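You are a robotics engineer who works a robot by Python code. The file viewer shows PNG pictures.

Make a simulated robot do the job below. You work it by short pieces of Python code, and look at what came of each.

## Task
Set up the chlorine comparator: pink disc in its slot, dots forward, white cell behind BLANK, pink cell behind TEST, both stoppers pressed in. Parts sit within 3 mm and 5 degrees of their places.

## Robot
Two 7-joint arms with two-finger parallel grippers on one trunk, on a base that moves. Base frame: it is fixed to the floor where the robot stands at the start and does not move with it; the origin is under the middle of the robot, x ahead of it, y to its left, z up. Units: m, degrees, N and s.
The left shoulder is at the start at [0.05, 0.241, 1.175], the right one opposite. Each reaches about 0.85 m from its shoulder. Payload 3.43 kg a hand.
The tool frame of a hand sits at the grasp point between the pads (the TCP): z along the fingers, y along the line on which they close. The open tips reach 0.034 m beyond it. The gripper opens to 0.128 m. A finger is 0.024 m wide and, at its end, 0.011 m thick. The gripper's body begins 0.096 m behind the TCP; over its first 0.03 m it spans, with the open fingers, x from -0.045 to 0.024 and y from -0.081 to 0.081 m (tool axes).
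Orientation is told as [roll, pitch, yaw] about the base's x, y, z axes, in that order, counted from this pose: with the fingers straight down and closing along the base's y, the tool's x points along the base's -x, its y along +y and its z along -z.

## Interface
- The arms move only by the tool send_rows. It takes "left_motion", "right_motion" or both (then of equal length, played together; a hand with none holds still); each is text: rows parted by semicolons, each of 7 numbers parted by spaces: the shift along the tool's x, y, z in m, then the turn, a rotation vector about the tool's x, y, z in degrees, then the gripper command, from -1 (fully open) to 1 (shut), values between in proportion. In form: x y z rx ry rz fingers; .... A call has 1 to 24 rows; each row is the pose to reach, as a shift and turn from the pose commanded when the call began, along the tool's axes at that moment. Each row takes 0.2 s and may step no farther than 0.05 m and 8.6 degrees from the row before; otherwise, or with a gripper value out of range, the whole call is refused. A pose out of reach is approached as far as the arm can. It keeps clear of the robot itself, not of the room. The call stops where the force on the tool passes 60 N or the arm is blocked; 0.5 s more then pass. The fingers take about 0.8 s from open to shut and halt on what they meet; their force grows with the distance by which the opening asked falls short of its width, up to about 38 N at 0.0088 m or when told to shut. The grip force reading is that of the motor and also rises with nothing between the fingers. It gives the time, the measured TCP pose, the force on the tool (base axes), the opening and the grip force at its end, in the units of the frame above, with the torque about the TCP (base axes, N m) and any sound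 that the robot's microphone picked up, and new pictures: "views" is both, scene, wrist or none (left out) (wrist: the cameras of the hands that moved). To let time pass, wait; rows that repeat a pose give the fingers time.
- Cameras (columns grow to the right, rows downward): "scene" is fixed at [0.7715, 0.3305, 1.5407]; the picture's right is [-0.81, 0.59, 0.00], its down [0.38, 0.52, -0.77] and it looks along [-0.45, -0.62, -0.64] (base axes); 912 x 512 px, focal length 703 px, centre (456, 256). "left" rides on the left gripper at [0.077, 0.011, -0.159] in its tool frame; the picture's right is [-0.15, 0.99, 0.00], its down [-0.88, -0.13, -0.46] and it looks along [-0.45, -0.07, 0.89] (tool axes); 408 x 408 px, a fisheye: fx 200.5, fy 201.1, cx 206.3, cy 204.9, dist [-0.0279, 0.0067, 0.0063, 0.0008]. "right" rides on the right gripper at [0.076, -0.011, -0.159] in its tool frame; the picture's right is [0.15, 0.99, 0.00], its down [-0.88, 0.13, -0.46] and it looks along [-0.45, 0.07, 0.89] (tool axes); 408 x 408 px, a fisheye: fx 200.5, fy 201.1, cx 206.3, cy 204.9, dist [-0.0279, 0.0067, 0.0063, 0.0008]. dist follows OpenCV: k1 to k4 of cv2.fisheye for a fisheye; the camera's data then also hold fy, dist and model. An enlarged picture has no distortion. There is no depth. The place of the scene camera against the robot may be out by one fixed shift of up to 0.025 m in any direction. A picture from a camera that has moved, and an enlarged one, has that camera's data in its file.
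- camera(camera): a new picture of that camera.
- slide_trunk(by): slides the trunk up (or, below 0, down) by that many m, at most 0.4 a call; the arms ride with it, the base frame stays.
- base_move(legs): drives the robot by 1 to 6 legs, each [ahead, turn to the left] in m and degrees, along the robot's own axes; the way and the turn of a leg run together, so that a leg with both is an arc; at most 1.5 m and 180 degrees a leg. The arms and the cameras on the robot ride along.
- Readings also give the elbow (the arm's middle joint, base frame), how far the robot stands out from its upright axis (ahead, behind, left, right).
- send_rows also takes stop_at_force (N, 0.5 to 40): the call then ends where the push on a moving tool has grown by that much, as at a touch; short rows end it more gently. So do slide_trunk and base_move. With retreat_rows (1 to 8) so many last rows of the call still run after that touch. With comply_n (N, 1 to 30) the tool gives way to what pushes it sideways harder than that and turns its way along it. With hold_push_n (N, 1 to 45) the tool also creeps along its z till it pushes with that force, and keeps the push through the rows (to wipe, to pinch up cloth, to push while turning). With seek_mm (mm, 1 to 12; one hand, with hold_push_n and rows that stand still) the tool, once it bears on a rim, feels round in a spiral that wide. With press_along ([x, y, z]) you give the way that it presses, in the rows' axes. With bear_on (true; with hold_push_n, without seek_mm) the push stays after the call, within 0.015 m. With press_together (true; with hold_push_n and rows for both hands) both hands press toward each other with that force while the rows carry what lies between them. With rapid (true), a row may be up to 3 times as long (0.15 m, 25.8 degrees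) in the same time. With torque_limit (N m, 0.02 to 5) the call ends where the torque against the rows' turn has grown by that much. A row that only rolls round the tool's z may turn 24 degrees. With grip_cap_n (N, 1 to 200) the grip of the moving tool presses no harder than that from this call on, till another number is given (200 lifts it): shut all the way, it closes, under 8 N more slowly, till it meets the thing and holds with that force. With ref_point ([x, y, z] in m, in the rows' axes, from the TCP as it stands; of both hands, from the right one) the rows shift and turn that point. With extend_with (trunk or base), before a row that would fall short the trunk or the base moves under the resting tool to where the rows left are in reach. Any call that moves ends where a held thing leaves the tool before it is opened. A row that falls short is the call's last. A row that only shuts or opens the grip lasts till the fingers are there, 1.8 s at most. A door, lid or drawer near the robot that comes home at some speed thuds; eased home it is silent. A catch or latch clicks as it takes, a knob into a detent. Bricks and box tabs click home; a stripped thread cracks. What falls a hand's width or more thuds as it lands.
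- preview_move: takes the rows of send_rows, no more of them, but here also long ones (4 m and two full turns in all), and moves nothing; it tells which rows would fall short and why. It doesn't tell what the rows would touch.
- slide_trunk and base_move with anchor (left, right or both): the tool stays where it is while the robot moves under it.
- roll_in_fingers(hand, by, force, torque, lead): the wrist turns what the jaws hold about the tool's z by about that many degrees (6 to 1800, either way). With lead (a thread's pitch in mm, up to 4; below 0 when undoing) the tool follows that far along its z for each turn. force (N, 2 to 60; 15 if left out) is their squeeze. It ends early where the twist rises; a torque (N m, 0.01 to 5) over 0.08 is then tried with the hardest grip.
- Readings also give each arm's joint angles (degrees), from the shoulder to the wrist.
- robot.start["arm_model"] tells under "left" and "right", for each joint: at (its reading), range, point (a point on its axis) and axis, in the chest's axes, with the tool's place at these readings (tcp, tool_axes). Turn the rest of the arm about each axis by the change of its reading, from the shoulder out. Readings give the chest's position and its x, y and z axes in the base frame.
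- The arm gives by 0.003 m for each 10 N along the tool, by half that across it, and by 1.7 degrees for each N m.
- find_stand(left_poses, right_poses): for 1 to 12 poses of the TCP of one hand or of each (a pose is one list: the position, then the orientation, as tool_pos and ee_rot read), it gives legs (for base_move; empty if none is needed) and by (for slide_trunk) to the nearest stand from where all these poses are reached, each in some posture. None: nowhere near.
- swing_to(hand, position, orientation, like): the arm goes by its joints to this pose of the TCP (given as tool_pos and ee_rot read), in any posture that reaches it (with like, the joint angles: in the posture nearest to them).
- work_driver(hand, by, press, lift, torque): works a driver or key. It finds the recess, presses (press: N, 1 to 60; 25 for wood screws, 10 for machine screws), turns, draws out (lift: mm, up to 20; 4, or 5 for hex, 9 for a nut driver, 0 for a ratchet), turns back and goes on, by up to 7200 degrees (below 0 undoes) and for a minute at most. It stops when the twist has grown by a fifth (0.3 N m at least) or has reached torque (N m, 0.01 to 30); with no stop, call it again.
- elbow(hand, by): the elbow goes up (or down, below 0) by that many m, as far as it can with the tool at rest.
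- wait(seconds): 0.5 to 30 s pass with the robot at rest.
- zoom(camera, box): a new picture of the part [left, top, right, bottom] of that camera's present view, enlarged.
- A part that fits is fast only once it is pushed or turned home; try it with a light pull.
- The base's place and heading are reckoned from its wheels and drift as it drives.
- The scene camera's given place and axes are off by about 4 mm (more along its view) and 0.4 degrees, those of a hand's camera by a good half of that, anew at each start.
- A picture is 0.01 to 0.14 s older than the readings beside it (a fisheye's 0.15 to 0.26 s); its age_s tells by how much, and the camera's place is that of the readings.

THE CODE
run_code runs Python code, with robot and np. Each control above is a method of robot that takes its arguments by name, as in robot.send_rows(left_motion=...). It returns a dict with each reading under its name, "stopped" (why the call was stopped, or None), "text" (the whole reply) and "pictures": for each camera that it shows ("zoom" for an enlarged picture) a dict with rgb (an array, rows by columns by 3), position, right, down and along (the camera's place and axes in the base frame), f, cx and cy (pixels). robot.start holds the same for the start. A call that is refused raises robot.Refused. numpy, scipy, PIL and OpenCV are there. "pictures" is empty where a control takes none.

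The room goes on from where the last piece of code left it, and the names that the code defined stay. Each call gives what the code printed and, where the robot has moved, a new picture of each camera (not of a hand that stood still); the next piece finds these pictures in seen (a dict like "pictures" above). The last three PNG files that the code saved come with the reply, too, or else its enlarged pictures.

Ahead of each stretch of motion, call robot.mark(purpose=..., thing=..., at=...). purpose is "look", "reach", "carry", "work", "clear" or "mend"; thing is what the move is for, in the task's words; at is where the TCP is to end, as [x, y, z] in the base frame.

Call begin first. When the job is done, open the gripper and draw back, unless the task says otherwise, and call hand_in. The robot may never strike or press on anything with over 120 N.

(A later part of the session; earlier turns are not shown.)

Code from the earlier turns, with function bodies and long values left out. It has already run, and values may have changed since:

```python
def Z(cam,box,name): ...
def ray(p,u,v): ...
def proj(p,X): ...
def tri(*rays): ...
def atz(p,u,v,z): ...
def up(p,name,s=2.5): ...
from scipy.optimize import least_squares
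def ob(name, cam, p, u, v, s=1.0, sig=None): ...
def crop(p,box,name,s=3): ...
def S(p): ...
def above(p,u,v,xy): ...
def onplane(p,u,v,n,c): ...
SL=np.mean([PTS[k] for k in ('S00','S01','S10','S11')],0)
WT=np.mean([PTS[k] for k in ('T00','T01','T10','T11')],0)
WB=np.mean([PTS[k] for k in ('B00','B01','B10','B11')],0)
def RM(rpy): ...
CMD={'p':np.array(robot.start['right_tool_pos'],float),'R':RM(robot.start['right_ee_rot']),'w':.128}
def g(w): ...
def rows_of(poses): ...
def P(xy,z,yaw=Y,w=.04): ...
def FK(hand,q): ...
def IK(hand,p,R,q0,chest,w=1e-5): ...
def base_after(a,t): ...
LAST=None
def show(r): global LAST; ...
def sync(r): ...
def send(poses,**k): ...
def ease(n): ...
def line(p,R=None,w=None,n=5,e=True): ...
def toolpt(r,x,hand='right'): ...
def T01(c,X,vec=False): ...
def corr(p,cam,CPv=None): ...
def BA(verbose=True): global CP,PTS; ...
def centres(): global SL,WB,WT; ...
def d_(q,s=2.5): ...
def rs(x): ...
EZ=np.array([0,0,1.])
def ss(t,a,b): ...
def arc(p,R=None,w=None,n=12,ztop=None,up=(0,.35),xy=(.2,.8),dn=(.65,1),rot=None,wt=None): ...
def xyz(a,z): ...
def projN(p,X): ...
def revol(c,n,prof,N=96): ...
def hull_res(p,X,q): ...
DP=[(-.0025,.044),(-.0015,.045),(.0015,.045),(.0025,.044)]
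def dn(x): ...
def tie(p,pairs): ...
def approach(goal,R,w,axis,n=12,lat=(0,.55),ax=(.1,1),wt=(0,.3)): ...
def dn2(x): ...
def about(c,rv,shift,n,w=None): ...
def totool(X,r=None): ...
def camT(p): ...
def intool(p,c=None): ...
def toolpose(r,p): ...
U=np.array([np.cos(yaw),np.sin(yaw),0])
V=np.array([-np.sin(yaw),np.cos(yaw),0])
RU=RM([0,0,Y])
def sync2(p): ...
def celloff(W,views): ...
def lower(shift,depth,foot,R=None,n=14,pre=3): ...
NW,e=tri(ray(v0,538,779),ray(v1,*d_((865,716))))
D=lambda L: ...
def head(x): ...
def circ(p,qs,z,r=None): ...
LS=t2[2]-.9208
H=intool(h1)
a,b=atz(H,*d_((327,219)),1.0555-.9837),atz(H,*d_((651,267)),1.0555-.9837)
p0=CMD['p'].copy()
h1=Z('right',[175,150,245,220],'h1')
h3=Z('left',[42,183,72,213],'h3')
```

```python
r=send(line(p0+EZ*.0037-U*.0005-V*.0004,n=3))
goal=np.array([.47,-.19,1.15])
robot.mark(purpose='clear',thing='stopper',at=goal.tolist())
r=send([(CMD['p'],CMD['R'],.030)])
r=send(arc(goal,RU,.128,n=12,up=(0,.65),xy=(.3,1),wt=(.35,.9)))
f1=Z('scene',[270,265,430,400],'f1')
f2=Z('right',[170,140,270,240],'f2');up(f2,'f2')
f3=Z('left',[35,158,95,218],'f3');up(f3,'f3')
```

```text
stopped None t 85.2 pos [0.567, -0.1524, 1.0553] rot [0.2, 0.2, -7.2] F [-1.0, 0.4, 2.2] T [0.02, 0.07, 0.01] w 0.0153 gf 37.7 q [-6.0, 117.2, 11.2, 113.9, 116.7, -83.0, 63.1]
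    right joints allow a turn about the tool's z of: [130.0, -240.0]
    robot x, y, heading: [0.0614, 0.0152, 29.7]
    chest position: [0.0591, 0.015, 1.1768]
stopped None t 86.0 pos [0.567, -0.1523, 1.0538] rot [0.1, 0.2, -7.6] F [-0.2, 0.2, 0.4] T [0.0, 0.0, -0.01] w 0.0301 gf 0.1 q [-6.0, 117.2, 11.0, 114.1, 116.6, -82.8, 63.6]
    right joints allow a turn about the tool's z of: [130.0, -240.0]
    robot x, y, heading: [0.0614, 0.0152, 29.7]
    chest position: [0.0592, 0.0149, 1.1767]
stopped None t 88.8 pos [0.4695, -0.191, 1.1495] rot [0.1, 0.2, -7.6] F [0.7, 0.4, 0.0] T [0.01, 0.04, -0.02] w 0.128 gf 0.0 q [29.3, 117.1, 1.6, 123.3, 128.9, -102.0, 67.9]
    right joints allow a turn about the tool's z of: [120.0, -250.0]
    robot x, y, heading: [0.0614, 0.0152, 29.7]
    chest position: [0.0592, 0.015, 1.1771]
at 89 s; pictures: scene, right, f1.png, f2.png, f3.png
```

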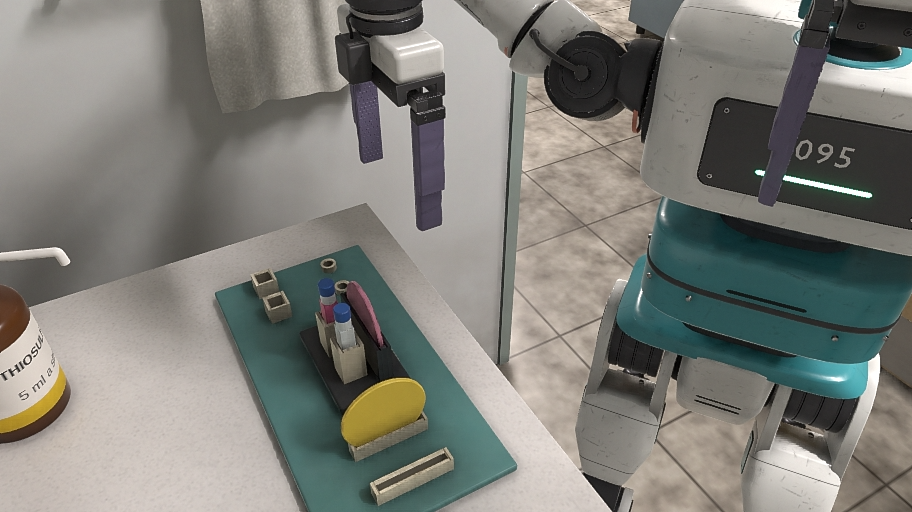

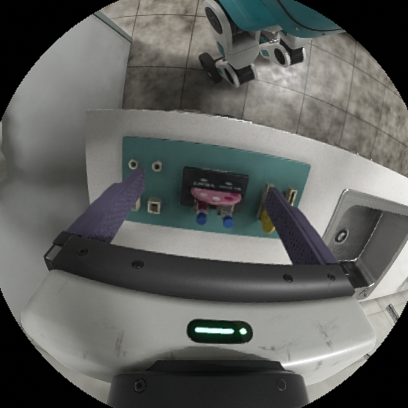

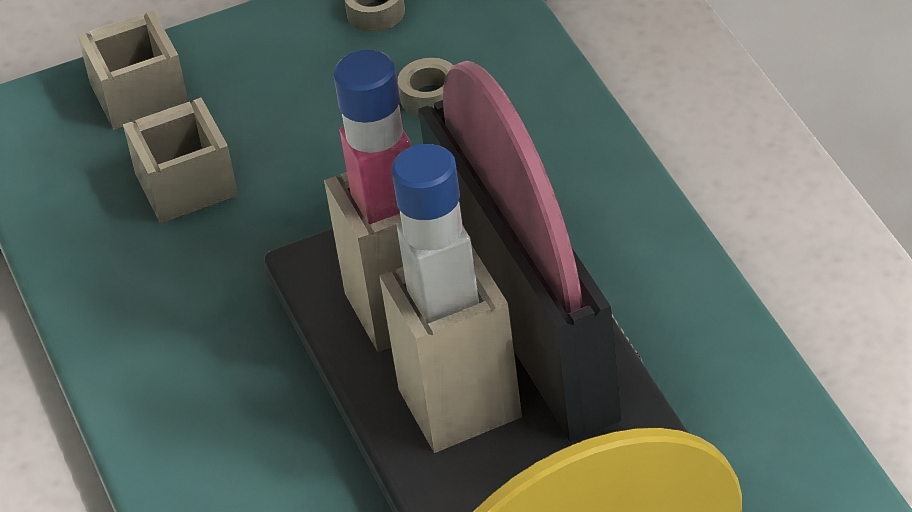

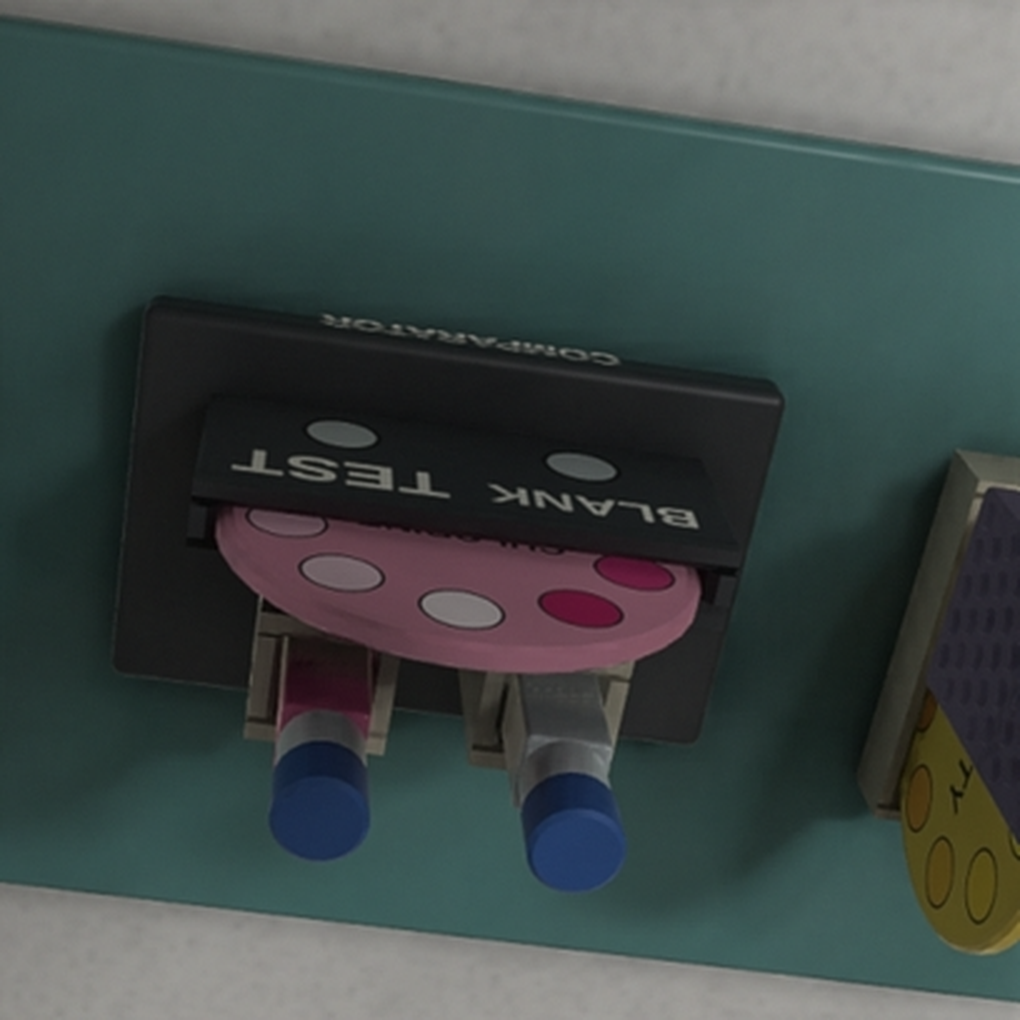

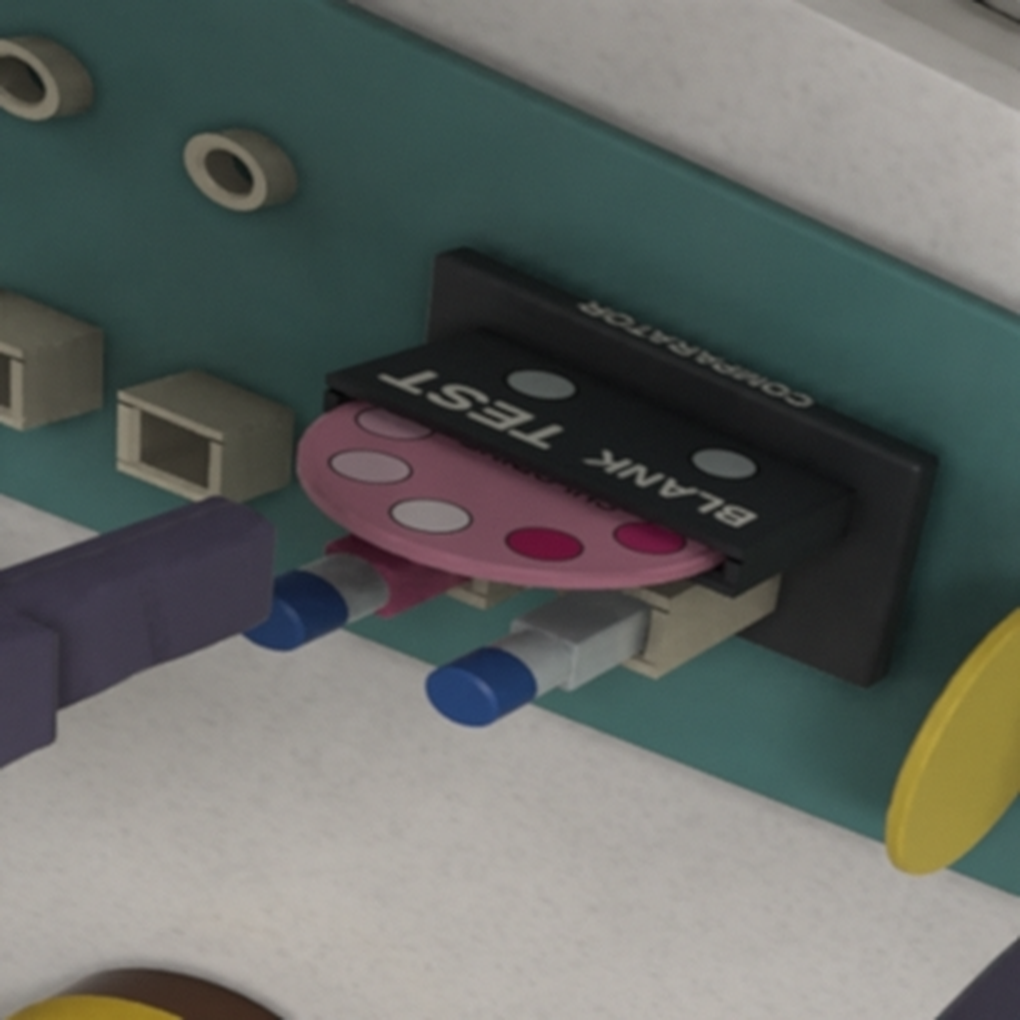

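```python
F1=tie(S(f1),dict(T10=(325,180),B10=(381,275),B11=(416,339)))
F2=tie(corr(f2,'right'),dict(T10=d_((245,737)),T11=d_((384,755)),B10=d_((470,764))))
F3=tie(corr(f3,'left'),dict(S00=d_((326,378)),S11=d_((734,597)),B11=d_((656,677))))
for nm,W,a,b in (('pink',WT,(365,70),(319,818)),('white',WB,(424,165),(576,851))):
    X,e=tri(ray(F1,*a),ray(F2,*d_(b)));print(nm,'stopper top: du,dv mm',(X-WT*0-W)@U*1e3,(X-W)@V*1e3,'z',X[2],e)
views=[(F1,[(444,95),(452,70),(470,61),(492,75),(520,115),(550,180),(572,245),(581,295)]),(F2,D([(215,530),(240,585),(320,635),(430,665),(530,673),(620,663),(680,635),(700,590)])),(F3,D([(297,462),(320,510),(400,555),(500,580),(590,587),(670,578),(315,420)]))]
f=least_squares(lambda x:1e3*np.concatenate([hull_res(p,revol(x[:3],dn2(x),DP),q) for p,q in views]),[*SL,0,0],x_scale=[1e-3]*3+[.02]*2)
print('disc du,dv mm',(f.x[:3]-SL)@U*1e3,(f.x[:3]-SL)@V*1e3,'z',f.x[2],np.degrees(f.x[3:]),np.abs(f.fun).max())
```

```text
tie px [[-0.0, 0.5], [0.6, -0.1], [-0.9, 0.4]]
tie px [[-4.0, -3.7], [-4.9, -3.5], [-4.1, -4.1]]
tie px [[-1.8, 1.5], [-1.0, -0.8], [-1.0, -0.8]]
pink stopper top: du,dv mm 0.2239514008749941 0.03243965835319574 z 1.0316245029816598 [3.825489397679857e-05, 3.825489397688466e-05]
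white stopper top: du,dv mm 0.3433045324338799 -0.001128191658649154 z 1.0319380722274551 [3.483578466192501e-05, 3.483578466189582e-05]
disc du,dv mm -0.27770805273029064 -1.2368664380276875 z 0.9804561764567092 [0.2434 0.27  ] 0.962472961375476
at 89 s; pictures: none, as the robot has not moved
```

Request:
hand_in()

```text
Handed in.
```

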